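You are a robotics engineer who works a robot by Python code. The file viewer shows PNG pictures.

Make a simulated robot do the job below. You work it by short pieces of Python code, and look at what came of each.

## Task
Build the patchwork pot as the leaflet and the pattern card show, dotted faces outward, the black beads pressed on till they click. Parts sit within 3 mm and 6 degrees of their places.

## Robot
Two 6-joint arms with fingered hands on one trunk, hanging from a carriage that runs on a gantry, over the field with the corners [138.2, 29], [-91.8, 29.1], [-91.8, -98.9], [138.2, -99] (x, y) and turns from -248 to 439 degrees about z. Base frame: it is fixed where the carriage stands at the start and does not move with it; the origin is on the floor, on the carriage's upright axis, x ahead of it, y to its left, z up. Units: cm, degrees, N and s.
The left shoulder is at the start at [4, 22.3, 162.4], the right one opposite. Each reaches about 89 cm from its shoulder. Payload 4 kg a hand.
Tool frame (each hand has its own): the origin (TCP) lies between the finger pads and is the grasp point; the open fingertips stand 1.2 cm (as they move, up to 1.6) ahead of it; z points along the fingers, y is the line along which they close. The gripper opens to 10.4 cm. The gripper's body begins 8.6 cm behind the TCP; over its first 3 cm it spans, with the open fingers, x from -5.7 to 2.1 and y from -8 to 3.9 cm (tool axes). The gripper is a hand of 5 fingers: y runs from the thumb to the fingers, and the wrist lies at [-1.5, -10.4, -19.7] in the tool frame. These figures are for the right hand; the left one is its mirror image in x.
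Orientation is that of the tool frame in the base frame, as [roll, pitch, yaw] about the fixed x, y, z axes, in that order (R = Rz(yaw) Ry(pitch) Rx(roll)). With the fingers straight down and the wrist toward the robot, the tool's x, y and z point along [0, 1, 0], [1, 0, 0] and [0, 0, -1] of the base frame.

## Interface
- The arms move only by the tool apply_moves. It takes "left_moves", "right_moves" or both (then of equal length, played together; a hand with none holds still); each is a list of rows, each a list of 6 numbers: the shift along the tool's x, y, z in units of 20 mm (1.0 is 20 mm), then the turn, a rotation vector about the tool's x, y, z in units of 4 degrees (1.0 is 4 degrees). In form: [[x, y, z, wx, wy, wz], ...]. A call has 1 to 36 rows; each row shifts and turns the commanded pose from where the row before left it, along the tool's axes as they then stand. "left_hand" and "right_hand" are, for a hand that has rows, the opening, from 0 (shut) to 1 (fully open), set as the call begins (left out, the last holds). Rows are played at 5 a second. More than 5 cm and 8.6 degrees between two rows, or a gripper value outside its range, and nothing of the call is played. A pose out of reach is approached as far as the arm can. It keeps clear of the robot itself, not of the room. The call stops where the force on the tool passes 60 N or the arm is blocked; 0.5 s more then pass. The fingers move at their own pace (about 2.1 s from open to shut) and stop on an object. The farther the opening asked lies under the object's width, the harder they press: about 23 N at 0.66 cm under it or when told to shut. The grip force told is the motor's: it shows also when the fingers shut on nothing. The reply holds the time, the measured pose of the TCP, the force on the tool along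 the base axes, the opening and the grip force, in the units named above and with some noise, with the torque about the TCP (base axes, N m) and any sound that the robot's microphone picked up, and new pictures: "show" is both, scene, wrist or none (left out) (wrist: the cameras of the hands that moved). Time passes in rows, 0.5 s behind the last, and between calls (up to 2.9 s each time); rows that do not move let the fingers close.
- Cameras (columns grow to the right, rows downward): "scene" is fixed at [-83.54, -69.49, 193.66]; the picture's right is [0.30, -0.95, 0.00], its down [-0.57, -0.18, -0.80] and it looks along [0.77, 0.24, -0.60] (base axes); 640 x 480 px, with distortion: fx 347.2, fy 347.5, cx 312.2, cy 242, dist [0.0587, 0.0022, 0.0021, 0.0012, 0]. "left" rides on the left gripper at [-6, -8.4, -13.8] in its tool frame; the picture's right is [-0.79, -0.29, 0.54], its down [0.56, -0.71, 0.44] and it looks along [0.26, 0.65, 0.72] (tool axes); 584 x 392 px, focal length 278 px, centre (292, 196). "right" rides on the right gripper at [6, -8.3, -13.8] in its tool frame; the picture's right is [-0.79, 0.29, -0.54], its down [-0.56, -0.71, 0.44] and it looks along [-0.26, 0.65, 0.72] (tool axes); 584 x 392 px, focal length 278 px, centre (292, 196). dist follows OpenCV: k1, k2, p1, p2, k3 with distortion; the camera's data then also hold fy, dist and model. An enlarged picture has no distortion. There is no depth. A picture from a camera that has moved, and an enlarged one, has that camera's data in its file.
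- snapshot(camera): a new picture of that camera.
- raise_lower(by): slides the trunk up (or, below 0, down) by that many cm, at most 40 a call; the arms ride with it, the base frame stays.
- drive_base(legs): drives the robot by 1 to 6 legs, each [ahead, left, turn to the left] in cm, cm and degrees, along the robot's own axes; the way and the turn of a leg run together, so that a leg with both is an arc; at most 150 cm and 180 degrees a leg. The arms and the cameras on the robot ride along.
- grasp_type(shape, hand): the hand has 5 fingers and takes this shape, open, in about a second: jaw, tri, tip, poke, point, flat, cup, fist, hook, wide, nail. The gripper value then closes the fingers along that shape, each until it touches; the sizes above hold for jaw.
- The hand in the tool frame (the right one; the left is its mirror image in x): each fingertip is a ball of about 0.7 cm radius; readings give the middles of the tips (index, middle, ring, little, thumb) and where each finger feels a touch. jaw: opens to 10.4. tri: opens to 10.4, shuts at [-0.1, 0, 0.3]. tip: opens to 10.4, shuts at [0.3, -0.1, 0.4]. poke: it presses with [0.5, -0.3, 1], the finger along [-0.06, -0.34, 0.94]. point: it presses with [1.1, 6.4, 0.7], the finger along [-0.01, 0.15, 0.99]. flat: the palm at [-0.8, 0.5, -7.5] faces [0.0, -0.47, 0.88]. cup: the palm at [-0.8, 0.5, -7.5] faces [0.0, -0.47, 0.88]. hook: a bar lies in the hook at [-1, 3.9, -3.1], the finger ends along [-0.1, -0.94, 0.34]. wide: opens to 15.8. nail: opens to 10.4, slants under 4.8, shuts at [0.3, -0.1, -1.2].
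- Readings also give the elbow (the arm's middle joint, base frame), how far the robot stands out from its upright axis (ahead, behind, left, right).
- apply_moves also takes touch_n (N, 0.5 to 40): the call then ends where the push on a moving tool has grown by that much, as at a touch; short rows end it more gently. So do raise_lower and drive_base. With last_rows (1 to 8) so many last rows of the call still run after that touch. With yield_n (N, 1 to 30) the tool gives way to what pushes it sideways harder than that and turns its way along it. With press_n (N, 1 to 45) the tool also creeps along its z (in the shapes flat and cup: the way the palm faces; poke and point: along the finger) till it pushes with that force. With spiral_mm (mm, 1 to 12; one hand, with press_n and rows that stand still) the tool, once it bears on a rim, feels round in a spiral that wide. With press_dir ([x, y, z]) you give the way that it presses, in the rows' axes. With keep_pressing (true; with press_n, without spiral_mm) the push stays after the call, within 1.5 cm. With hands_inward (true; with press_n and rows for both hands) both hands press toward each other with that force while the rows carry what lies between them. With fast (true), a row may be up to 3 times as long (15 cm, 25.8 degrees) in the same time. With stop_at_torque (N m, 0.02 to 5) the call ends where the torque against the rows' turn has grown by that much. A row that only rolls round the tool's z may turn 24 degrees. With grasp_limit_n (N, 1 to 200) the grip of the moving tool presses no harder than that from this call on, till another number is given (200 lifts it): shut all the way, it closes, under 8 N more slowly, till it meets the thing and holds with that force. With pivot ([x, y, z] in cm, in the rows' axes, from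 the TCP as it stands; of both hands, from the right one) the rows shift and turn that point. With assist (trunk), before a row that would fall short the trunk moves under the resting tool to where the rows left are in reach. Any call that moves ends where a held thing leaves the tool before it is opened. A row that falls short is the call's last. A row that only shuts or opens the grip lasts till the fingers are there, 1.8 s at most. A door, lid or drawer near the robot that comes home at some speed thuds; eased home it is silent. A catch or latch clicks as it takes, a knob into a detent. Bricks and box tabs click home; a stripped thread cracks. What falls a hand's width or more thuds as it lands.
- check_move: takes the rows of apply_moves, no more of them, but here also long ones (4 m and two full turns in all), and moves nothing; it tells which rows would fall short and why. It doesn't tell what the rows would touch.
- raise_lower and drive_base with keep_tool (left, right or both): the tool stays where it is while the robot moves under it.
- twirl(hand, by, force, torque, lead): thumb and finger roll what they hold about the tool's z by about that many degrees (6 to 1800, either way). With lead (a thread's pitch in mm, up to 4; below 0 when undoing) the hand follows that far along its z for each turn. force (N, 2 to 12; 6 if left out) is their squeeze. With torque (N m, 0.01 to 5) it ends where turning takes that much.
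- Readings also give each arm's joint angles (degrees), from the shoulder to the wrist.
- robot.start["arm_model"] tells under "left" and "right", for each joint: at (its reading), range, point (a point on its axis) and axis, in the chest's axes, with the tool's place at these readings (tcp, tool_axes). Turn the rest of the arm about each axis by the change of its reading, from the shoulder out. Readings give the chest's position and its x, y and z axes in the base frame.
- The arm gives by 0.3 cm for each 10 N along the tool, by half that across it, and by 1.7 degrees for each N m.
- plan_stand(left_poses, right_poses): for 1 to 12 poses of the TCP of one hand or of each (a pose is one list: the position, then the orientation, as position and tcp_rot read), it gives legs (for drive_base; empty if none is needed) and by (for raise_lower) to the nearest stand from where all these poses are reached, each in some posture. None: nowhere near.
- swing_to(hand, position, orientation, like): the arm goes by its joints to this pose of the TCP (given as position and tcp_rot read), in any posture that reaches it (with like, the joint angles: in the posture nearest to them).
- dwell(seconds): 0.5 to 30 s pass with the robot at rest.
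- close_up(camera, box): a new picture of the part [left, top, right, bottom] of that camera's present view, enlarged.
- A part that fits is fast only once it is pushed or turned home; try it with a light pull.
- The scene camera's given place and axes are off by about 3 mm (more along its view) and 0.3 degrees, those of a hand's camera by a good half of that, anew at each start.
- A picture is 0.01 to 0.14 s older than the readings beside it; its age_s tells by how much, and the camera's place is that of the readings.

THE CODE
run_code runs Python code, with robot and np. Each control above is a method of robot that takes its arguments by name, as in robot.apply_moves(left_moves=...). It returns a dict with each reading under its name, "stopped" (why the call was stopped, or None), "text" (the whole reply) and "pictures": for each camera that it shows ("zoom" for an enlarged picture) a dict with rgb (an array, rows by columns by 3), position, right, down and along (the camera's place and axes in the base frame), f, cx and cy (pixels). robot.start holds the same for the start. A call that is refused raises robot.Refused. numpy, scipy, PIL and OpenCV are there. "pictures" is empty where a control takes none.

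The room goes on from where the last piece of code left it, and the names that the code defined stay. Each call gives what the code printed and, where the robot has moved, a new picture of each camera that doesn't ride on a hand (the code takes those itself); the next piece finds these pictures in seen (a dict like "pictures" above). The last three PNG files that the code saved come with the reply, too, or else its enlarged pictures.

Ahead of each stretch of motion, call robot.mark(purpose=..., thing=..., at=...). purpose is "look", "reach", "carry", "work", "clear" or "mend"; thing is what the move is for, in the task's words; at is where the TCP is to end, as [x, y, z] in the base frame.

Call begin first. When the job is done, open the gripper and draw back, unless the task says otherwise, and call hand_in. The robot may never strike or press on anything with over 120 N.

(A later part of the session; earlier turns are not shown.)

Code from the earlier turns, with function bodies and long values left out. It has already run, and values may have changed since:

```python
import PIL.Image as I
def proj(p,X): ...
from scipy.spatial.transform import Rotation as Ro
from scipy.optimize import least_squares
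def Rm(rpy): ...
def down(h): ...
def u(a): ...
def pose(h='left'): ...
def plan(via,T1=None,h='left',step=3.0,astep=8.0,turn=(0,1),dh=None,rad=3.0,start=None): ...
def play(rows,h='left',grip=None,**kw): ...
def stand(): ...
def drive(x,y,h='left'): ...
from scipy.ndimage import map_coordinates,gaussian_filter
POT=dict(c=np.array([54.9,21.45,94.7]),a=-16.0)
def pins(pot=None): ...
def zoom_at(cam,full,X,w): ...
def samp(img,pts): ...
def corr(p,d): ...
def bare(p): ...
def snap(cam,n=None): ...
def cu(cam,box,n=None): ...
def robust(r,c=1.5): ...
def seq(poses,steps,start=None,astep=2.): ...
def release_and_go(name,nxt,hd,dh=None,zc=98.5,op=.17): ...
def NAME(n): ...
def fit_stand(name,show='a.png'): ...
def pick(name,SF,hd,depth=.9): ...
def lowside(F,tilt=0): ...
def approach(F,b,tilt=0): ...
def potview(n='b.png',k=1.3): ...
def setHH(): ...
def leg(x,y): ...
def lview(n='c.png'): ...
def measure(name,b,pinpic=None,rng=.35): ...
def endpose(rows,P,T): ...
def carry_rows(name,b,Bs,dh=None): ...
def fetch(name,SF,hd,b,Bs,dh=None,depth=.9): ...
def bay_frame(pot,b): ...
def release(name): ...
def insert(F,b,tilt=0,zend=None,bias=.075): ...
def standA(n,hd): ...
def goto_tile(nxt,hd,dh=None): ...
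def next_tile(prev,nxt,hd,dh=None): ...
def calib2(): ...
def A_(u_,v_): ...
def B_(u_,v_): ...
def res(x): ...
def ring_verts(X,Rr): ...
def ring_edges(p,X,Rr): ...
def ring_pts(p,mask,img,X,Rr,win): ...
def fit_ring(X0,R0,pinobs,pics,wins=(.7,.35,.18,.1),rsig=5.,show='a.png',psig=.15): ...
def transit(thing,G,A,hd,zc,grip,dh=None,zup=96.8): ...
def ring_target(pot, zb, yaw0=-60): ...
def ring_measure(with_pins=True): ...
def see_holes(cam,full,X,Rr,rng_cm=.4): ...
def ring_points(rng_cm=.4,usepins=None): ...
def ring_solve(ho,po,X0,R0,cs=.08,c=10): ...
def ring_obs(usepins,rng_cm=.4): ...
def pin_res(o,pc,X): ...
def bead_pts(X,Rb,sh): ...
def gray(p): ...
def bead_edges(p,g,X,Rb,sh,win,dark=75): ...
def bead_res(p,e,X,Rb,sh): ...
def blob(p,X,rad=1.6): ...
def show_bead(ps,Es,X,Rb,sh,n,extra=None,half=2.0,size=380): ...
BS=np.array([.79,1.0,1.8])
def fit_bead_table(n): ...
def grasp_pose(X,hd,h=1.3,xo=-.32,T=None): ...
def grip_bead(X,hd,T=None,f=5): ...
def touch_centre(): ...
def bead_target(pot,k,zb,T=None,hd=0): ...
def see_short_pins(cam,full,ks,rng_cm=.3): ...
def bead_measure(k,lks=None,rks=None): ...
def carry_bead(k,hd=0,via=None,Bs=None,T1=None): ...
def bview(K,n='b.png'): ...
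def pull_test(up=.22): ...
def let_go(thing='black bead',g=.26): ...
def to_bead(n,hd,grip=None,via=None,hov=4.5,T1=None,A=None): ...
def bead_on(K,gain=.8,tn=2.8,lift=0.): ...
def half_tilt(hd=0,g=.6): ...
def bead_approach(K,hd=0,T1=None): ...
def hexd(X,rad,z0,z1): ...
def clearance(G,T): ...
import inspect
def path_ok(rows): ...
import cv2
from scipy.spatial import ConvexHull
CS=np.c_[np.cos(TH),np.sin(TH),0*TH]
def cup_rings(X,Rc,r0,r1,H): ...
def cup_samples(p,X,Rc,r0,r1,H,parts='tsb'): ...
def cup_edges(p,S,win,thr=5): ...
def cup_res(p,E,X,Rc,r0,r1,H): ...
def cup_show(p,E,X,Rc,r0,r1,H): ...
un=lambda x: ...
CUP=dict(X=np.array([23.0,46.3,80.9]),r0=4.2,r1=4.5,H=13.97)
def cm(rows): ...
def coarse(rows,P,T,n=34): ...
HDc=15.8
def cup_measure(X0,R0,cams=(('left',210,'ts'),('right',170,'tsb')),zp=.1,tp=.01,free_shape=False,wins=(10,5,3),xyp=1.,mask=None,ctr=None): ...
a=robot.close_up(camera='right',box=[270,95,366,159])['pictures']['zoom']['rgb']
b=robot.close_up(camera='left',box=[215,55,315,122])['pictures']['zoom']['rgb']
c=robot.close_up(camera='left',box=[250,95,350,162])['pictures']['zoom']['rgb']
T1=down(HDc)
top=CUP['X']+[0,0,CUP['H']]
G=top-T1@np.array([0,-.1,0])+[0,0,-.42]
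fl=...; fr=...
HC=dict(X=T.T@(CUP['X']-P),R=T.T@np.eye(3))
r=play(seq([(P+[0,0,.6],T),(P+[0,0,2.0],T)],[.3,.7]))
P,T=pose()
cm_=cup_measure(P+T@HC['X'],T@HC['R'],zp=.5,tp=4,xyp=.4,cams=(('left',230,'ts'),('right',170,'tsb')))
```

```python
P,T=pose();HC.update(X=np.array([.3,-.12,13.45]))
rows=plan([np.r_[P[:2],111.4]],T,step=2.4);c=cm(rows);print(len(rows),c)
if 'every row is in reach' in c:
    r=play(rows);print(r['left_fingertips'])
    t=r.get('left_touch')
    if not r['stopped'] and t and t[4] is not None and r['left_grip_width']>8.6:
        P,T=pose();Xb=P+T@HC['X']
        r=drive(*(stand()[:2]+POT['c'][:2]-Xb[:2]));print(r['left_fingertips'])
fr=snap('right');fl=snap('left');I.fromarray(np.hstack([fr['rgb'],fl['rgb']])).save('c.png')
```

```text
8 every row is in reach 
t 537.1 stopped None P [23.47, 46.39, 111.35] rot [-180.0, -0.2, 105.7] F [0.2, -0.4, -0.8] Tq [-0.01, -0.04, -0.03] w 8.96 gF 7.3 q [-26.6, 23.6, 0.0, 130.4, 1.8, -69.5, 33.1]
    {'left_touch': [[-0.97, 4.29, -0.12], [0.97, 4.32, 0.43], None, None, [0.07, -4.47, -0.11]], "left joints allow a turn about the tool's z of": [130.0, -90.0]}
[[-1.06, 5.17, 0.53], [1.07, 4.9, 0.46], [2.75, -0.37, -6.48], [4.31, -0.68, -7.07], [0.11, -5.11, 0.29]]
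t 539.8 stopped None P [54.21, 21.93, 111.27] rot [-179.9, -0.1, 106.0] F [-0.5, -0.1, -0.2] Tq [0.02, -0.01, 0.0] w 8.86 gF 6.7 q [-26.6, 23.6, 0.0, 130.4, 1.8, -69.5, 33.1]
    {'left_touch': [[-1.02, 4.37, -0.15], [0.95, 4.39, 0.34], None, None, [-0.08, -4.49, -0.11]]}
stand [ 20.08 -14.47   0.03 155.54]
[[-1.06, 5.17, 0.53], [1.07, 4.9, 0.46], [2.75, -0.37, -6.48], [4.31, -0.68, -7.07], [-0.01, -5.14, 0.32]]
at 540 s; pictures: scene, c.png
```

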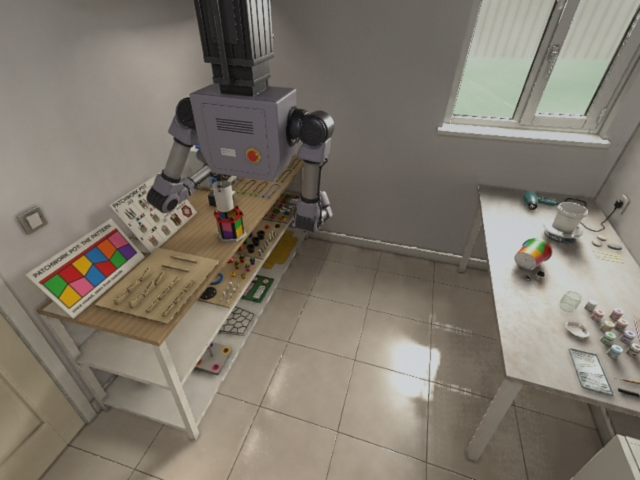

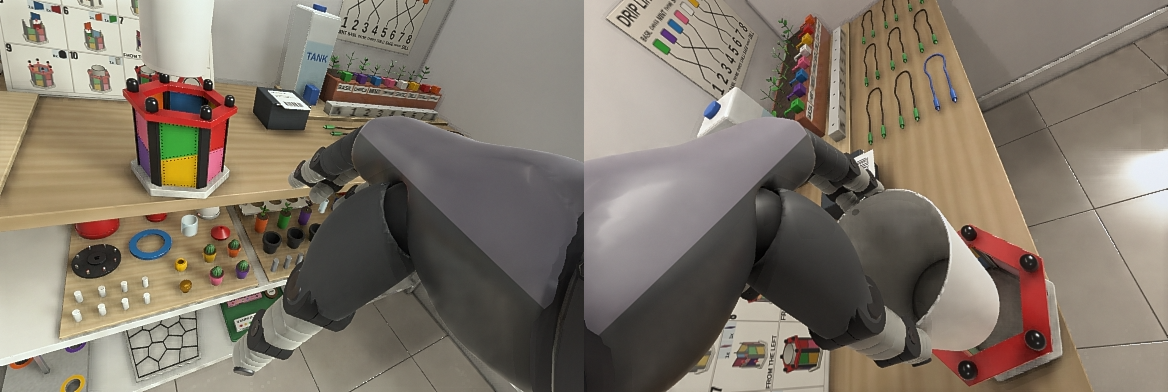

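```python
def cup_pot(lk=(3,4,5,0),rk=(0,1,3,4,5),lparts='tsb',rparts='sb',held=True,X0=None,R0=None,zmin=None,lmask=None,wl=230,wr=150,cupprior=.5,zp=.2,tp=2):
    P,T=pose()
    if X0 is None: X0=P+T@HC['X'];R0=T@HC['R']
    cams=['left','right'];full={c:snap(c) for c in cams};bp=[];cp={}
    for c,ks in zip(cams,(lk,rk)):
        for k in ks:
            p=zoom_at(c,full[c],pins()[k],96);bp.append((c,k,p,gray(p)))
    cp['left']=zoom_at('left',full['left'],X0+R0@[0,0,9.5],wl);cp['right']=zoom_at('right',full['right'],np.r_[X0[:2],max(X0[2]+5,95) if X0[2]>90 else 96],wr)
    parts=dict(left=lparts,right=rparts)
    def un(x):
        Rc=Ro.from_rotvec(np.radians([x[7],x[8],0])).as_matrix()@R0
        return dict(c=POT['c']+x[:3],a=POT['a']+x[3]),(X0+x[4:7]+(R0-Rc)@[0,0,CUP['H']],Rc,CUP['r0'],CUP['r1'],CUP['H']),{c:x[9+6*i:15+6*i] for i,c in enumerate(cams)}
    bx=lambda pot,k:pins(pot)[k]-[0,0,.95]
    def res(x,EB,EC,cw):
        pot,cup,dc=un(x);r=[robust(bead_res(corr(bare(p),dc[c]),E,bx(pot,k),np.eye(3),BS),cw*1.5)*.15 for (c,k,p,g),E in zip(bp,EB) if len(E)]
        r+=[robust(cup_res(corr(bare(cp[c]),dc[c]),EC[c],*cup),cw)*.4 for c in cams if len(EC[c])]
        pri=[x[:2]/.2,[x[2]/.05],[x[3]/.5],x[4:6]/cupprior,[x[6]/zp],x[7:9]/tp]
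        for c in cams: pri+=[dc[c][:3]/.09,dc[c][3:]/.11]
        return np.concatenate(r+pri)
    x=np.zeros(21)
    for w,win,cw in ((.35,10,3),(.2,5,1.5),(.1,3,.8)):
        pot,cup,dc=un(x);EB=[];EC={}
        for c,k,p,g in bp:
            pc=corr(bare(p),dc[c]);X=bx(pot,k);EB.append(bead_edges(pc,g,X,np.eye(3),BS,max(3,w*pc['f']/((X-pc['position'])@pc['along'])),85))
        for c in cams:
            pc=corr(cp[c],dc[c]);S=cup_samples(pc,*cup,parts=parts[c])
            if zmin is not None:
                # keep side samples above zmin only
                t=proj(pc,cup[0]+cup[1]@[0,0,CUP['H']]);m=proj(pc,np.r_[cup[0][:2],zmin]);ax=(m-t)/np.linalg.norm(m-t)
                S=[s for s in S if s[0]=='t' or (s[1]-m)@ax<0]
            EC[c]=cup_edges(pc,S,win)
        x=least_squares(res,x,args=(EB,EC,cw),max_nfev=25).x
    pot,cup,dc=un(x);ims=[]
    for c in cams:
        pc=corr(cp[c],dc[c]);im=cup_show(pc,EC[c],*cup)
        for k in range(6):
            uv=proj(pc,bead_pts(bx(pot,k),np.eye(3),BS));h=ConvexHull(uv);cv2.polylines(im,[np.round(uv[h.vertices]*16).astype(np.int32)],True,(0,255,0),1,cv2.LINE_AA,4)
        ims.append(im)
    I.fromarray(np.hstack(ims)).save('a.png')
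    top=cup[0]+cup[1]@[0,0,CUP['H']]
    print('pot',pot,'\ncup bottom - pot',(cup[0][:2]-pot['c'][:2]).round(2),'z',cup[0][2].round(2),'top - pot',(top[:2]-pot['c'][:2]).round(2),'z',top[2].round(2),'tilt',np.degrees(cup[1][:2,2]).round(1),[len(E) for E in EB],[len(EC[c]) for c in cams],{c:dc[c].round(2).tolist() for c in cams})
    POT.update(pot)
    if held: HC.update(X=T.T@(cup[0]-P),R=T.T@cup[1]);print('in tool',HC['X'],T.T@(top-P))
    return pot,cup
o=cup_pot()
```

```text
pot {'c': array([55.02, 21.56, 94.61]), 'a': np.float64(-14.379770786845736)} 
cup bottom - pot [-1.01  0.63] z 98.02 top - pot [-0.89  0.37] z 111.89 tilt [ 0.5 -1.1] [83, 74, 82, 52, 72, 70, 74, 72, 61] [71, 48] {'left': [0.02, -0.01, -0.08, -0.04, 0.0, 0.03], 'right': [-0.02, 0.04, -0.03, -0.03, 0.08, 0.01]}
in tool [ 0.28 -0.09 13.25] [ 0.02 -0.08 -0.62]
at 540 s; pictures: a.png
```

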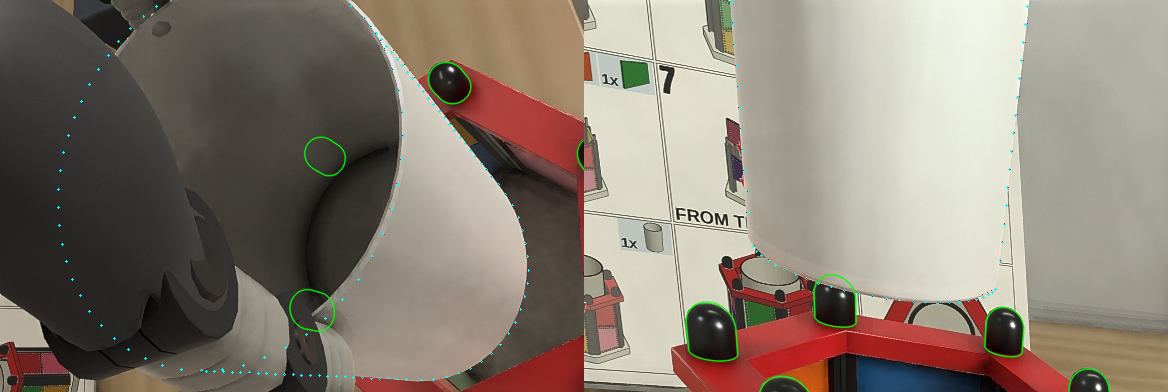

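```python
P,T=pose();POT['c'][:2]=[55.01,21.59]
ax=T@HC['R'][:,2];w=np.cross(ax,[0,0,1]);T1=Ro.from_rotvec(w*.9).as_matrix()@T
tg=lambda z:np.r_[POT['c'][:2],z]-T1@HC['X']
rows=seq([(tg(96.6),T1),(tg(94),T1),(tg(82.8),T1)],[.6,.5,.5])
print(len(rows),cm(rows[:36]))
r=play(rows+[[0]*6],touch_n=2.0);print(r.get('heard'))
o=cup_pot(lk=(4,5,0),rk=(0,3,4,5),lparts='t',rparts='ts',zmin=94.3,wr=110)
fr=snap('right');fl=snap('left');I.fromarray(np.hstack([fr['rgb'],fl['rgb']])).save('c.png')
```

```text
32 every row is in reach 
t 547.3 stopped None P [55.11, 21.57, 96.0] rot [-179.8, 0.9, 106.2] F [-0.2, 0.2, -0.3] Tq [-0.01, 0.02, 0.0] w 8.96 gF 7.0 q [-21.9, 12.0, 0.0, 101.0, -3.4, -44.3, 26.0]
    {'left_touch': [[-0.94, 4.35, -0.06], [0.99, 4.43, 0.43], None, None, [0.06, -4.57, -0.12]], "left joints allow a turn about the tool's z of": [160.0, -140.0]}
None
pot {'c': array([55.04, 21.54, 94.64]), 'a': np.float64(-14.302062997860302)} 
cup bottom - pot [-0.16  0.35] z 82.46 top - pot [0.03 0.25] z 96.32 tilt [ 0.8 -0.4] [52, 88, 82, 72, 74, 69, 72] [23, 57] {'left': [0.0, -0.01, 0.01, 0.01, -0.0, 0.0], 'right': [-0.01, 0.01, -0.02, -0.01, 0.05, 0.01]}
in tool [ 0.58 -0.08 13.54] [ 0.21  0.02 -0.33]
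at 547 s; pictures: scene, a.png, c.png
```

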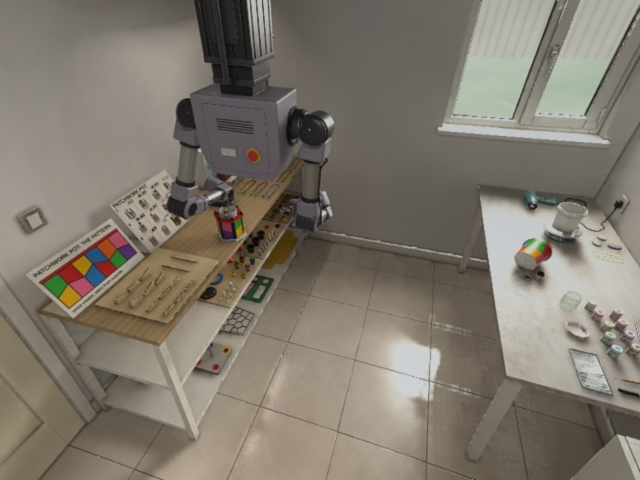

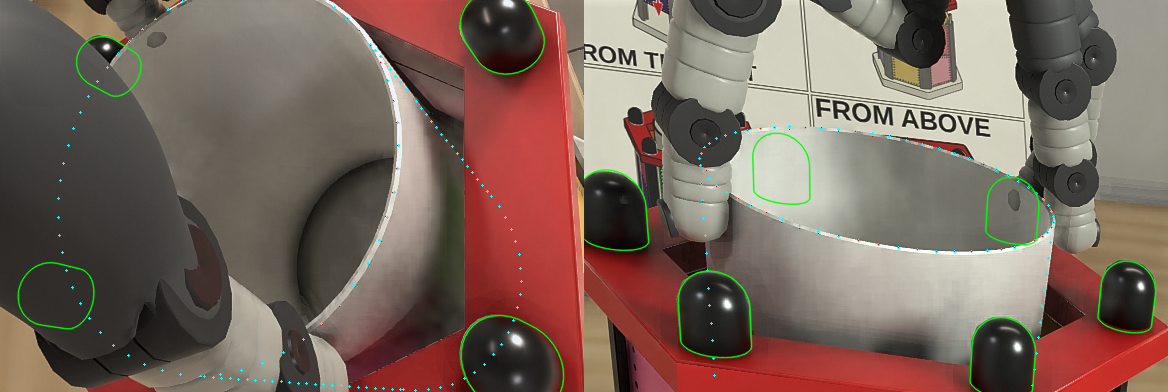

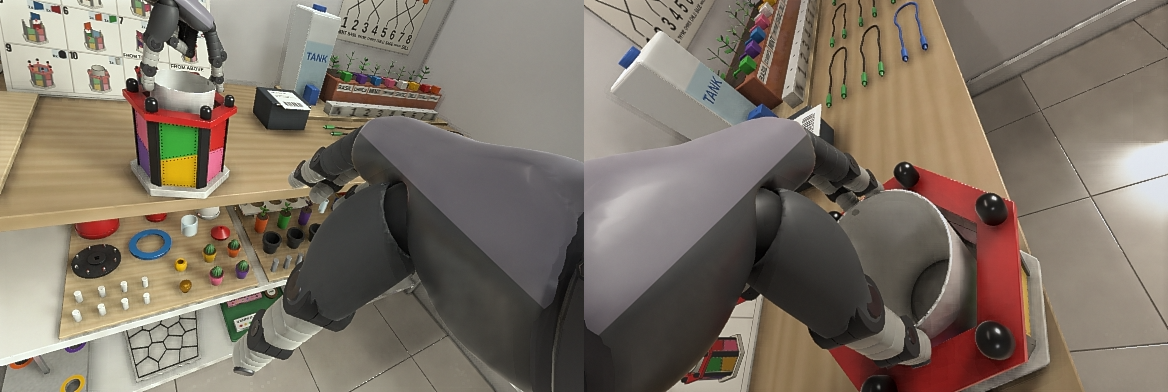

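```python
src=inspect.getsource(cup_pot)
src=src.replace('def cup_pot(','def cup_pot2(')
src=src.replace("        pri=[x[:2]/.2","        if len(EI[0]): r.append(robust(inner_res(corr(bare(cp['left']),dc['left']),EI[0],cup),cw)*.4)\n        pri=[x[:2]/.2")
src=src.replace("    x=np.zeros(21)\n","    x=np.zeros(21);EI=[[]]\n")
src=src.replace("        x=least_squares(res,x,args=(EB,EC,cw)","        EI[0]=inner_edges(corr(cp['left'],dc['left']),cup,win+3)\n        x=least_squares(res,x,args=(EB,EC,cw)")
src=src.replace("        ims.append(im)","        if c=='left':\n            for e in EI[0]: cv2.circle(im,(int(round(e[0])),int(round(e[1]))),1,(255,255,0),-1)\n            for q_ in proj(pc,inner_pts(cup))[::4]: cv2.circle(im,(int(round(q_[0])),int(round(q_[1]))),1,(255,0,255),-1)\n        ims.append(im)")
RIN,HIN=4.02,.2
def inner_pts(cup): return cup[0]+(CS*RIN+[0,0,HIN])@cup[1].T
def inner_res(p,E,cup): return (proj(p,inner_pts(cup))@E[:,2:].T).max(0)-(E[:,:2]*E[:,2:]).sum(1)
def inner_edges(p,cup,win):
    e=proj(p,inner_pts(cup));t=proj(p,cup[0]+(CS*(cup[3]-.45)+[0,0,cup[4]])@cup[1].T);h=ConvexHull(t).equations
    d=np.roll(e,-1,0)-np.roll(e,1,0);n=np.c_[d[:,1],-d[:,0]];n/=np.linalg.norm(n,axis=1)[:,None]
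    if ((e-e.mean(0))*n).sum()<0: n=-n
    g=gaussian_filter(p['rgb'].astype(float).mean(2),1.)[...,None];ts=np.arange(-win,win+.01,.5);out=[]
    for c,nn in zip(e[::2],n[::2]):
        if (h[:,:2]@c+h[:,2]).max()>0: continue
        v=samp(g,c+ts[:,None]*nn)[:,0];dv=np.gradient(v);i=int(np.argmax(dv))
        if dv[i]>.6 and 0<i<len(ts)-1: out.append((*(c+nn*ts[i]),*nn))
    return np.array(out).reshape(-1,4)
exec(src)
o=cup_pot2(lk=(4,5,0),rk=(0,3,4,5),lparts='t',rparts='ts',zmin=94.3,wr=110,wl=215)
```

```text
pot {'c': array([55.05, 21.54, 94.64]), 'a': np.float64(-14.290550542784652)} 
cup bottom - pot [-0.15  0.54] z 82.44 top - pot [0.07 0.36] z 96.3 tilt [ 0.9 -0.7] [52, 81, 82, 72, 74, 69, 72] [20, 52] {'left': [0.01, 0.0, 0.01, -0.03, -0.01, 0.02], 'right': [-0.01, -0.01, -0.02, 0.02, 0.06, -0.01]}
in tool [ 0.76 -0.01 13.55] [ 0.31  0.09 -0.31]
at 547 s; pictures: a.png
```

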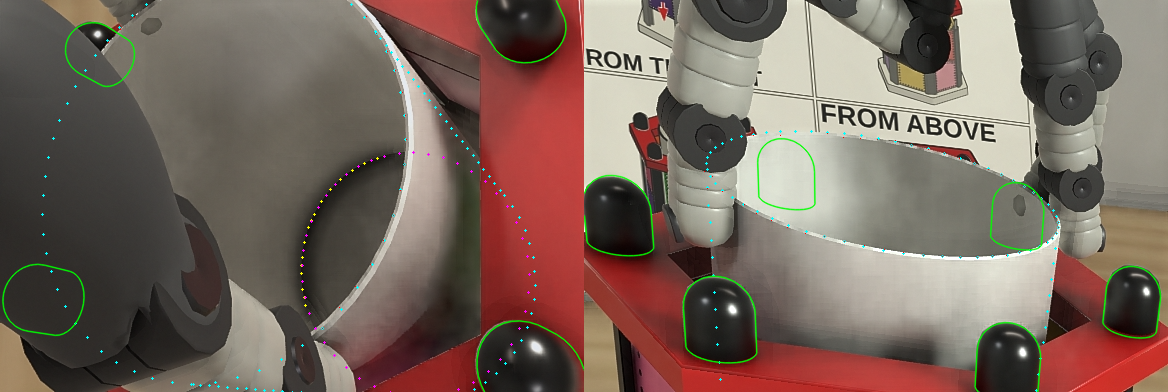

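```python
fl=snap('left');cup=o[1]
pa=cu('left',[310,250,406,314]);pb=cu('left',[300,180,396,244])
def st(im,g): return np.clip(np.array(im).astype(float)*g,0,255).astype('uint8')
I.fromarray(np.hstack([st(pa['rgb'],2.0),st(pb['rgb'],1.2)])).save('a.png')
g=pa['rgb'].astype(float).mean(2)
for row in (150,200,250): print(row,g[row-3:row+4,60:180:3].mean(0).round(0))
```

```text
150 [81. 81. 81. 82. 81. 82. 82. 81. 79. 79. 78. 79. 78. 77. 77. 77. 76. 75. 75. 75. 74. 72. 72. 72. 71. 71. 69. 67. 63. 58. 51. 44. 38. 24. 21. 24. 27.
 30. 35. 39.]
200 [75. 75. 75. 74. 73. 73. 72. 70. 71. 69. 67. 67. 67. 67. 67. 66. 65. 63. 59. 54. 48. 41. 33. 18. 21. 26. 33. 36. 39. 43. 47. 50. 50. 50. 51. 51. 51.
 52. 53. 54.]
250 [73. 72. 71. 71. 70. 70. 70. 67. 66. 65. 64. 63. 60. 55. 49. 41. 36. 20. 21. 27. 31. 36. 40. 43. 48. 50. 51. 51. 51. 52. 52. 52. 52. 53. 52. 53. 53.
 54. 54. 54.]
at 547 s; pictures: a.png
```

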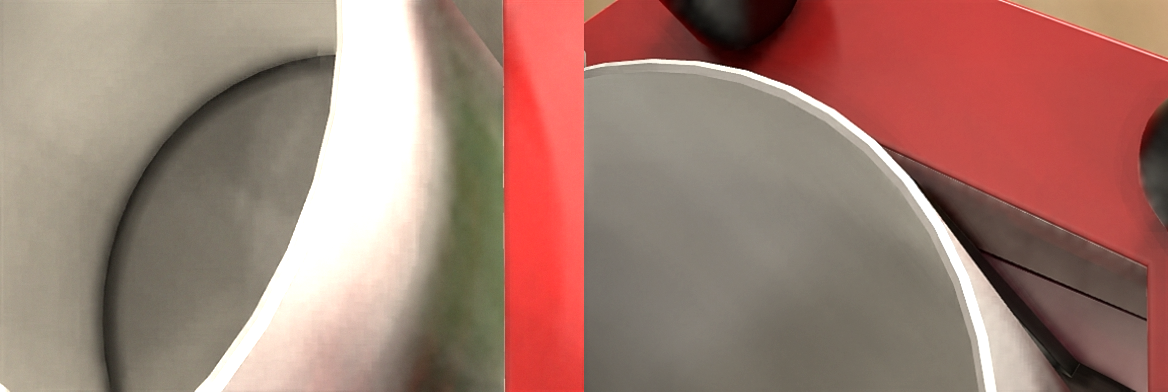

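```python
P,T=pose()
def camat(Pq,Tq,f):
    o_=dict(f=f,cx=0,cy=0);o_['position']=Pq+Tq@(T.T@(np.array(fl['position'])-P))
    for k in ('right','down','along'): o_[k]=Tq@(T.T@np.array(fl[k]))
    return o_
for Pq,rot,Xc,tilt,w,(xi,xo) in (((23.34,46.16,99.73),(-180,-.2,105.7),(23.31,46.47,80.85),(0,0),210,(283,502)),((54.21,21.93,111.27),(-179.9,-.1,106),(54.01,22.19,98.02),(.5,-1.1),230,(307,527))):
    pq=camat(np.array(Pq),Rm(rot),278*584/w);Xc=np.array(Xc);xr=proj(pq,Xc+CS*CUP['r0'])[:,0].max()
    print([(ri,hi,round(xr-proj(pq,Xc+CS*ri+[0,0,hi])[:,0].min(),1)) for ri,hi in ((4.02,.2),(4.02,.4),(3.9,.3),(4.1,.2))],'seen',xo-xi)
```

```text
[(4.02, 0.2, np.float64(215.7)), (4.02, 0.4, np.float64(217.6)), (3.9, 0.3, np.float64(213.9)), (4.1, 0.2, np.float64(217.5))] seen 219
[(4.02, 0.2, np.float64(221.5)), (4.02, 0.4, np.float64(223.7)), (3.9, 0.3, np.float64(219.8)), (4.1, 0.2, np.float64(223.3))] seen 220
at 547 s; pictures: none, as the robot has not moved
```

```python
HIN=.25
def ring_edges(p,pts,win,sign,thr,keep=None,sig=1.2):
    e=proj(p,pts);d=np.roll(e,-1,0)-np.roll(e,1,0);n=np.c_[d[:,1],-d[:,0]];n/=np.linalg.norm(n,axis=1)[:,None]
    if ((e-e.mean(0))*n).sum()<0: n=-n
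    g=gaussian_filter(p['rgb'][...,1].astype(float),sig)[...,None];Hh,W=g.shape[:2];ts=np.arange(-win,win+.01,.5);out=[]
    for i0,(c,nn) in enumerate(zip(e,n)):
        if not(win+2<c[0]<W-win-2 and win+2<c[1]<Hh-win-2) or (keep is not None and not keep(c,nn,i0)): continue
        dv=sign*np.gradient(samp(g,c+ts[:,None]*nn)[:,0])*2;i=int(np.argmax(dv))
        if dv[i]>thr and 0<i<len(ts)-1: out.append((*(c+nn*ts[i]),*nn))
    return np.array(out).reshape(-1,4)
def sup_res(p,E,pts): return (proj(p,pts)@E[:,2:].T).max(0)-(E[:,:2]*E[:,2:]).sum(1)
def rim_pts(cup): return cup[0]+(CS*cup[3]+[0,0,cup[4]])@cup[1].T
def cup_fine(cup0,lk=(4,5,0),rk=(0,3,4,5),tp=2,floor=True,lboxes=None):
    cams=['left','right'];full={c:snap(c) for c in cams};bp=[]
    for c,ks in zip(cams,(lk,rk)):
        for k in ks:
            p=zoom_at(c,full[c],pins()[k],96);bp.append((c,k,p,gray(p)))
    X0,R0=cup0[:2];top=X0+R0@[0,0,CUP['H']]
    if lboxes is None: lboxes=[[280,175,376,239],[305,225,401,289],[295,280,391,344]]
    Z=[('left','rim',cu('left',b)) for b in lboxes]+[('right','rim',zoom_at('right',full['right'],top,96))]
    if floor: Z.append(('left','floor',cu('left',[310,250,406,314]) if floor is True else cu('left',floor)))
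    def un(x):
        Rc=Ro.from_rotvec(np.radians([x[7],x[8],0])).as_matrix()@R0
        return dict(c=POT['c']+x[:3],a=POT['a']+x[3]),(X0+x[4:7]+(R0-Rc)@[0,0,CUP['H']],Rc,CUP['r0'],CUP['r1']+x[21],CUP['H']),{c:x[9+6*i:15+6*i] for i,c in enumerate(cams)}
    bx=lambda pot,k:pins(pot)[k]-[0,0,.95];pts=lambda kind,cup:rim_pts(cup) if kind=='rim' else inner_pts(cup)
    def res(x,EB,EZ,cw):
        pot,cup,dc=un(x);r=[robust(bead_res(corr(bare(p),dc[c]),E,bx(pot,k),np.eye(3),BS),cw)*.15 for (c,k,p,g),E in zip(bp,EB) if len(E)]
        r+=[robust(sup_res(corr(bare(p),dc[c]),E,pts(kind,cup)),cw)*.2 for (c,kind,p),E in zip(Z,EZ) if len(E)]
        pri=[x[:2]/.2,[x[2]/.05],[x[3]/.5],x[4:6]/.5,[x[6]/.3],x[7:9]/tp,[x[21]/.04]]
        for c in cams: pri+=[dc[c][:3]/.09,dc[c][3:]/.11]
        return np.concatenate(r+pri)
    x=np.zeros(22)
    for w,wc,cw in ((.25,.25,4),(.15,.12,2),(.08,.06,1.2)):
        pot,cup,dc=un(x);EB=[];EZ=[]
        for c,k,p,g in bp:
            pc=corr(bare(p),dc[c]);X=bx(pot,k);EB.append(bead_edges(pc,g,X,np.eye(3),BS,max(3,w*pc['f']/((X-pc['position'])@pc['along'])),85))
        for c,kind,p in Z:
            pc=corr(p,dc[c]);q=pts(kind,cup);win=max(3,wc*pc['f']/((q.mean(0)-pc['position'])@pc['along']))
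            if kind=='rim': EZ.append(ring_edges(pc,q,win,-1,4))
            else:
                h=ConvexHull(proj(pc,cup[0]+(CS*(cup[3]-.45)+[0,0,cup[4]])@cup[1].T)).equations
                EZ.append(ring_edges(pc,q,win+3,1,1.5,keep=lambda c_,n_,i:(h[:,:2]@c_+h[:,2]).max()<0))
        x=least_squares(res,x,args=(EB,EZ,cw),max_nfev=25).x
    pot,cup,dc=un(x);ims=[]
    for (c,kind,p),E in zip(Z,EZ):
        pc=corr(p,dc[c]);im=np.array(p['rgb']).copy()
        for q_ in proj(pc,pts(kind,cup)): cv2.circle(im,(int(round(q_[0])),int(round(q_[1]))),2,(0,200,255),-1)
        for e in E: cv2.circle(im,(int(round(e[0])),int(round(e[1]))),1,(255,0,0),-1)
        ims.append(cv2.resize(im,(584,392)))
    ims+=[np.zeros((392,584,3),'uint8')]*6;I.fromarray(np.vstack([np.hstack(ims[:3]),np.hstack(ims[3:6])])).save('a.png')
    top=cup[0]+cup[1]@[0,0,CUP['H']]
    print('pot',pot,'\ncup bottom - pot',(cup[0][:2]-pot['c'][:2]).round(2),'z',cup[0][2].round(2),'top - pot',(top[:2]-pot['c'][:2]).round(2),'z',top[2].round(2),'r1',round(cup[3],2),'tilt',np.degrees(cup[1][:2,2]).round(1),[len(E) for E in EB],[len(E) for E in EZ],{c:dc[c].round(2).tolist() for c in cams})
    return pot,cup
c0=(o[1][0]+[0,-.13,0],o[1][1])
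o2=cup_fine(c0)
```

```text
pot {'c': array([55.05, 21.54, 94.64]), 'a': np.float64(-14.293150496970068)} 
cup bottom - pot [-0.17  0.5 ] z 82.46 top - pot [0.08 0.19] z 96.32 r1 4.55 tilt [ 1.  -1.3] [52, 83, 82, 72, 73, 71, 72] [44, 21, 18, 101, 50] {'left': [0.01, 0.0, 0.01, -0.03, -0.02, 0.01], 'right': [-0.01, -0.0, -0.02, 0.02, 0.06, -0.0]}
at 547 s; pictures: a.png
```

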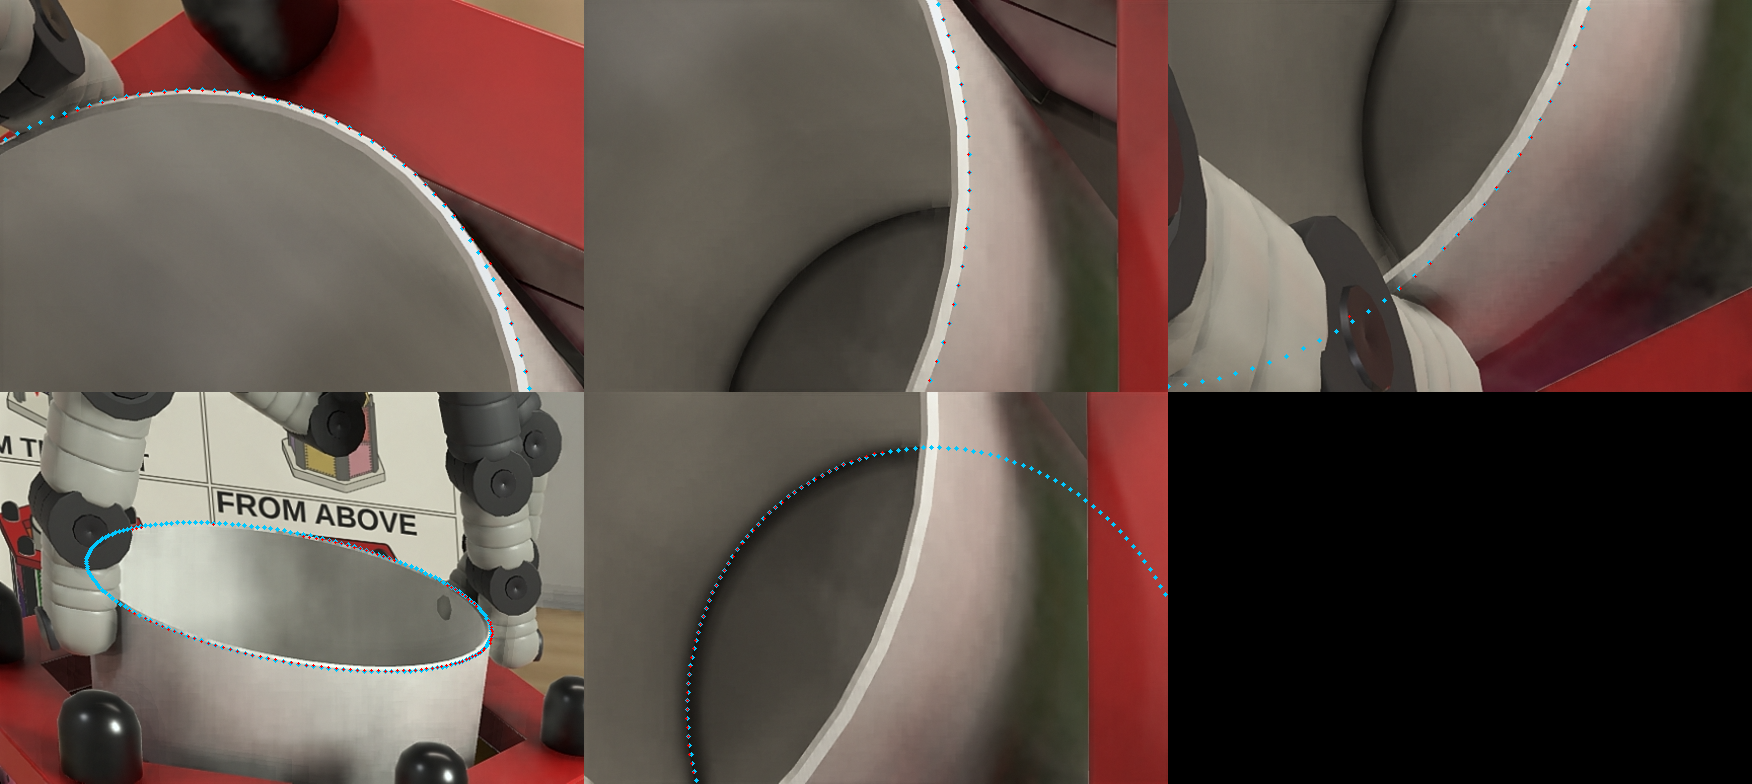

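```python
POT.update(o2[0]);P,T=pose();cup=o2[1]
HC.update(X=T.T@(cup[0]-P),R=T.T@cup[1])
a=np.radians(.5);w=np.cross(np.r_[u(15.8)[:2]*a,1],[0,0,1]);T1=Ro.from_rotvec(w).as_matrix()@T
print('bottom shift by tilt',(T1-T)@HC['X'])
d=np.array([0.0,-.40,0])
r=play(seq([(P+d+[0,0,-.35],T1),(P+d+[0,0,-1.2],T1)],[.2,.12]),touch_n=1.6);print(r.get('heard'))
P,T=pose()
o3=cup_fine((P+T@HC['X'],T@HC['R']))
```

```text
bottom shift by tilt [ 0.11  0.03 -0.  ]
t 549.7 stopped None P [55.16, 21.22, 94.85] rot [179.7, 0.8, 106.2] F [-0.5, 0.2, -0.3] Tq [0.03, -0.01, 0.0] w 8.95 gF 6.9 q [-21.4, 10.7, 0.0, 98.4, -4.8, -41.7, 26.1]
    {'left_touch': [[-1.04, 4.31, -0.01], [1.04, 4.42, 0.4], None, None, [0.04, -4.57, -0.13]], "left joints allow a turn about the tool's z of": [170.0, -160.0]}
None
pot {'c': array([54.99, 21.53, 94.66]), 'a': np.float64(-14.296000180230402)} 
cup bottom - pot [0.03 0.06] z 81.32 top - pot [ 0.11 -0.2 ] z 95.18 r1 4.55 tilt [ 0.4 -1.1] [41, 76, 90, 71, 74, 72, 72] [45, 21, 18, 117, 49] {'left': [0.05, 0.01, -0.06, -0.04, -0.02, 0.0], 'right': [-0.04, -0.0, -0.02, 0.03, 0.09, 0.03]}
at 550 s; pictures: scene, a.png
```

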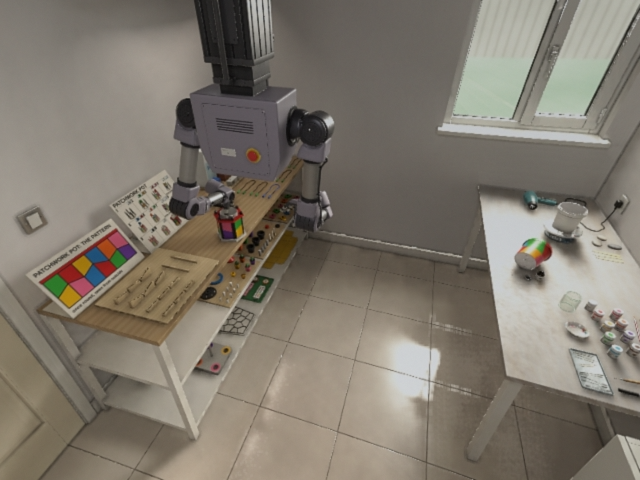

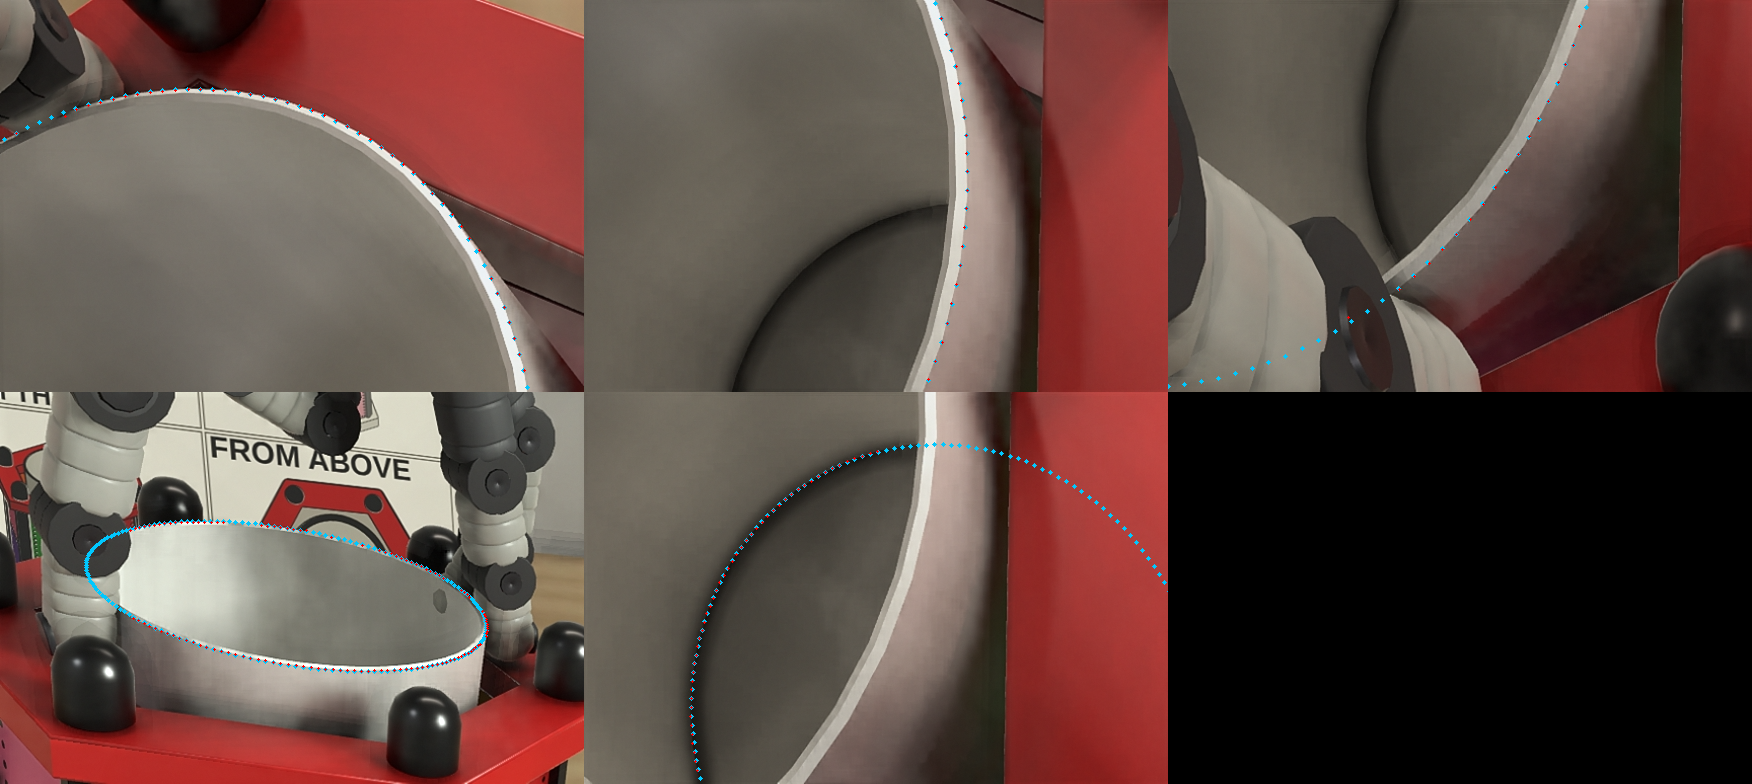

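```python
POT.update(o3[0]);cup=o3[1];HC.update(X=T.T@(cup[0]-P),R=T.T@cup[1]);print(HC['X'])
fr=snap('right');z=zoom_at('right',fr,np.r_[POT['c'][:2]+[0,-6],81.],110);im=np.array(z['rgb']).copy()
for zz,col in ((80.02,(255,0,0)),(81.2,(0,255,0)),(81.55,(0,0,255))):
    for R_ in (8.5,):
        q=proj(z,np.array([np.r_[POT['c'][:2]+R_*u(POT['a']+60*k)[:2],zz] for k in (3,4,5,0)]))
        for q_ in q: cv2.drawMarker(im,(int(round(q_[0])),int(round(q_[1]))),col,cv2.MARKER_CROSS,7,1)
I.fromarray(im).resize((1168,784),I.BICUBIC).save('a.png')
z2=zoom_at('right',fr,P+T@np.array([-.5,5.2,.8]),48);I.fromarray(z2['rgb']).save('b.png')
```

```text
[ 0.58 -0.1  13.53]
at 550 s; pictures: a.png, b.png
```

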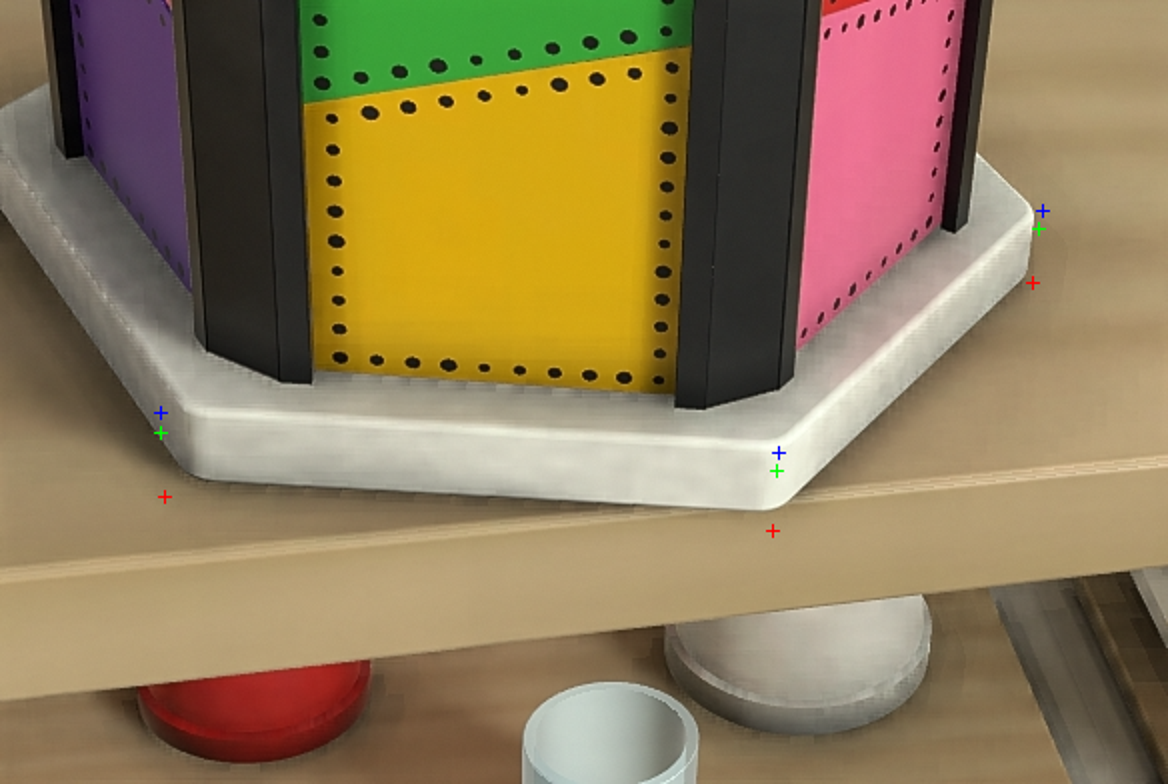

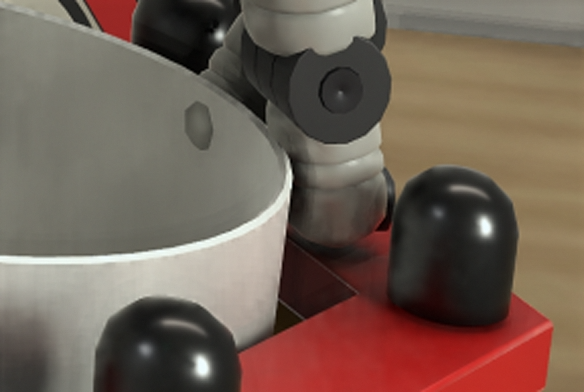

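```python
P,T=pose()
r=play(seq([(P+[0,0,-.3],T)],[.075])+[[0]*6]*2,touch_n=1.5);print(r.get('heard'),r['left_fingertips'])
P,T=pose()
o4=cup_fine((P+T@HC['X'],T@HC['R']))
```

```text
t 550.7 stopped stopped in row 2 (left hand): the force on the tool changed by as much as was asked; the commanded pose now lies on the row's line, as far along as the tool got P [55.17, 21.24, 94.82] rot [179.7, 0.8, 106.2] F [0.4, 0.7, -0.2] Tq [0.02, -0.02, 0.0] w 8.95 gF 7.0 q [-21.4, 10.7, 0.0, 98.3, -4.8, -41.6, 26.1]
    {'left_touch': [[-0.96, 4.31, -0.12], [1.0, 4.32, 0.48], None, None, [0.13, -4.58, -0.07]], "left joints allow a turn about the tool's z of": [170.0, -160.0], 'stopped in row 2 (left hand)': "the force on the tool changed by as much as was asked; the commanded pose now lies on the row's line, as far along as the tool got"}
None [[-1.06, 5.17, 0.53], [1.07, 4.9, 0.46], [2.75, -0.37, -6.48], [4.31, -0.68, -7.07], [0.1, -5.2, 0.28]]
pot {'c': array([54.98, 21.53, 94.68]), 'a': np.float64(-14.290536103542259)} 
cup bottom - pot [0.05 0.04] z 81.32 top - pot [ 0.11 -0.17] z 95.18 r1 4.55 tilt [ 0.2 -0.9] [38, 87, 88, 71, 72, 72, 72] [45, 21, 17, 118, 49] {'left': [0.05, 0.0, -0.05, -0.04, -0.02, 0.0], 'right': [-0.05, -0.0, -0.01, 0.03, 0.09, 0.04]}
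at 551 s; pictures: scene, a.png
```

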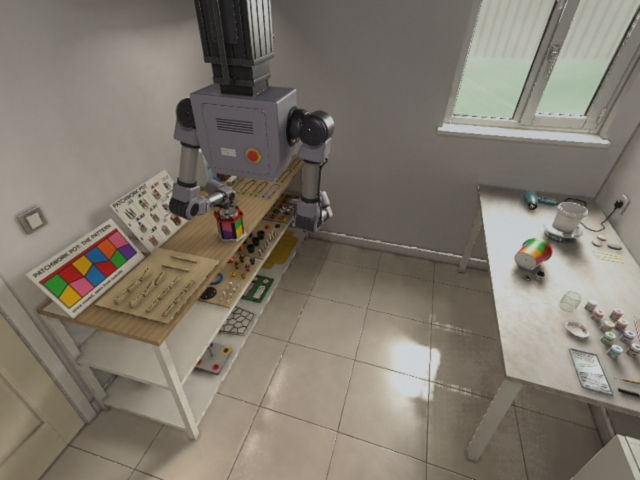

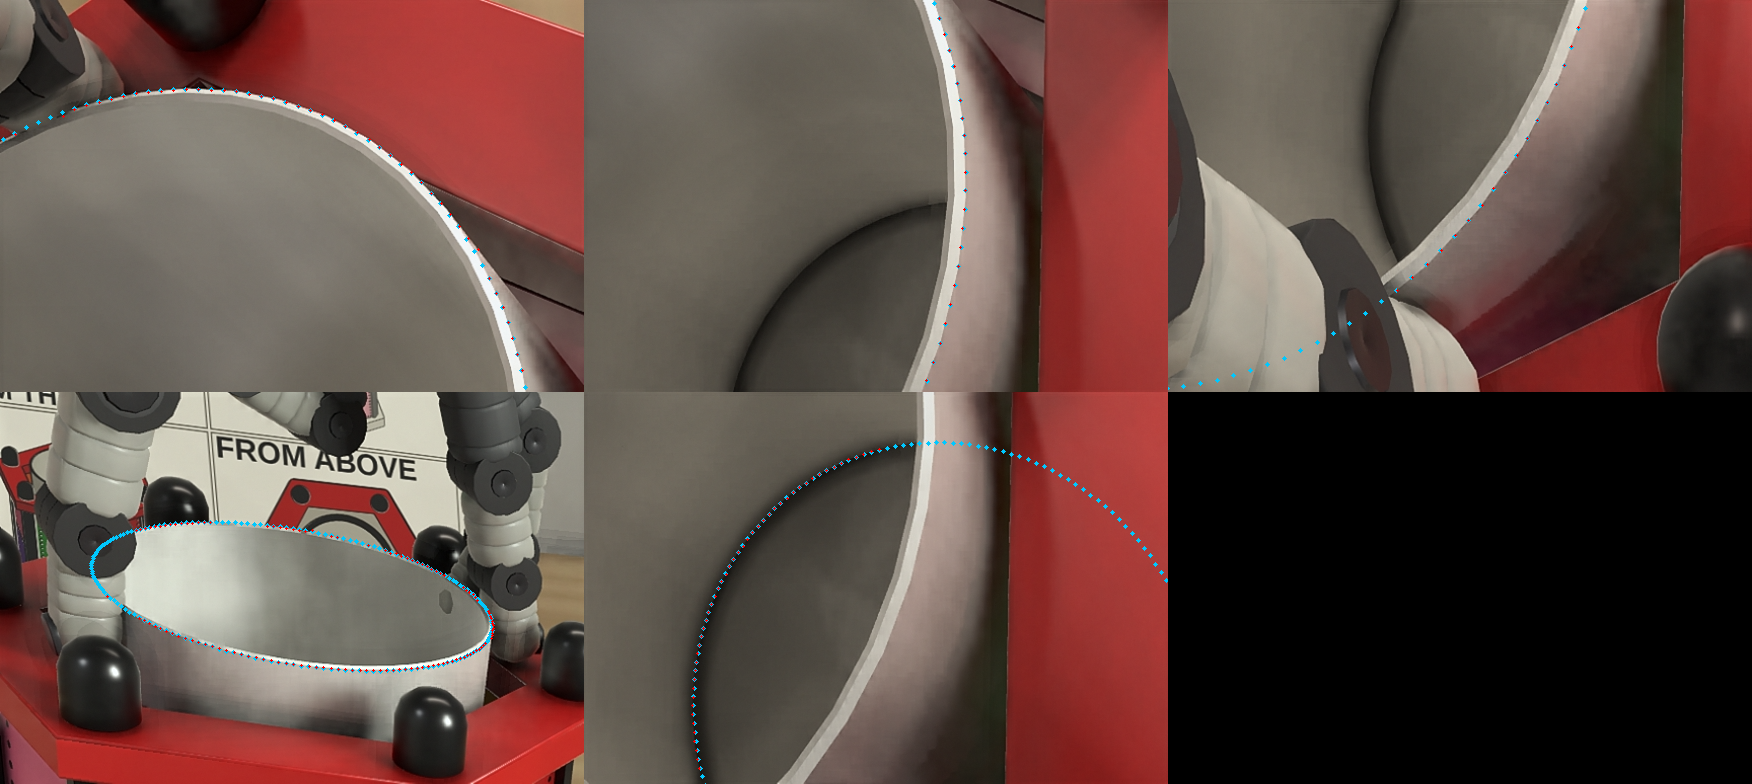

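```python
P,T=pose();robot.mark(purpose='clear',thing='white cup',at=[46.0,16.0,106.0])
r=play([[0]*6]*2,grip=1.0);print(r.get('heard'),r['left_fingertips'],r.get('left_touch'))
POT.update(o4[0])
o5=cup_fine((np.r_[POT['c'][:2]+[.05,0],81.3],np.eye(3)))
```

```text
t 552.5 stopped None P [55.18, 21.23, 94.81] rot [179.7, 0.8, 106.2] F [0.3, -0.3, 0.0] Tq [0.01, 0.03, -0.01] w 10.19 gF 0.0 q [-21.4, 10.7, 0.0, 98.3, -4.8, -41.6, 26.1]
    {'left_mean force': [0.1, 0.13, 0.04], 'right_mean force': [0.18, 0.16, 0.1], "left joints allow a turn about the tool's z of": [170.0, -160.0]}
None [[-1.05, 5.78, 0.32], [0.98, 5.94, 0.34], [2.51, -0.68, -5.63], [4.23, -0.99, -6.25], [0.03, -6.02, 0.11]] None
pot {'c': array([54.98, 21.53, 94.69]), 'a': np.float64(-14.29381082766631)} 
cup bottom - pot [ 0.15 -0.02] z 81.3 top - pot [ 0.1  -0.17] z 95.17 r1 4.55 tilt [-0.2 -0.6] [40, 80, 87, 68, 63, 72, 72] [49, 21, 19, 129, 49] {'left': [0.04, 0.01, -0.04, -0.04, -0.01, 0.0], 'right': [-0.05, -0.0, -0.0, 0.04, 0.08, 0.04]}
at 552 s; pictures: scene, a.png
```

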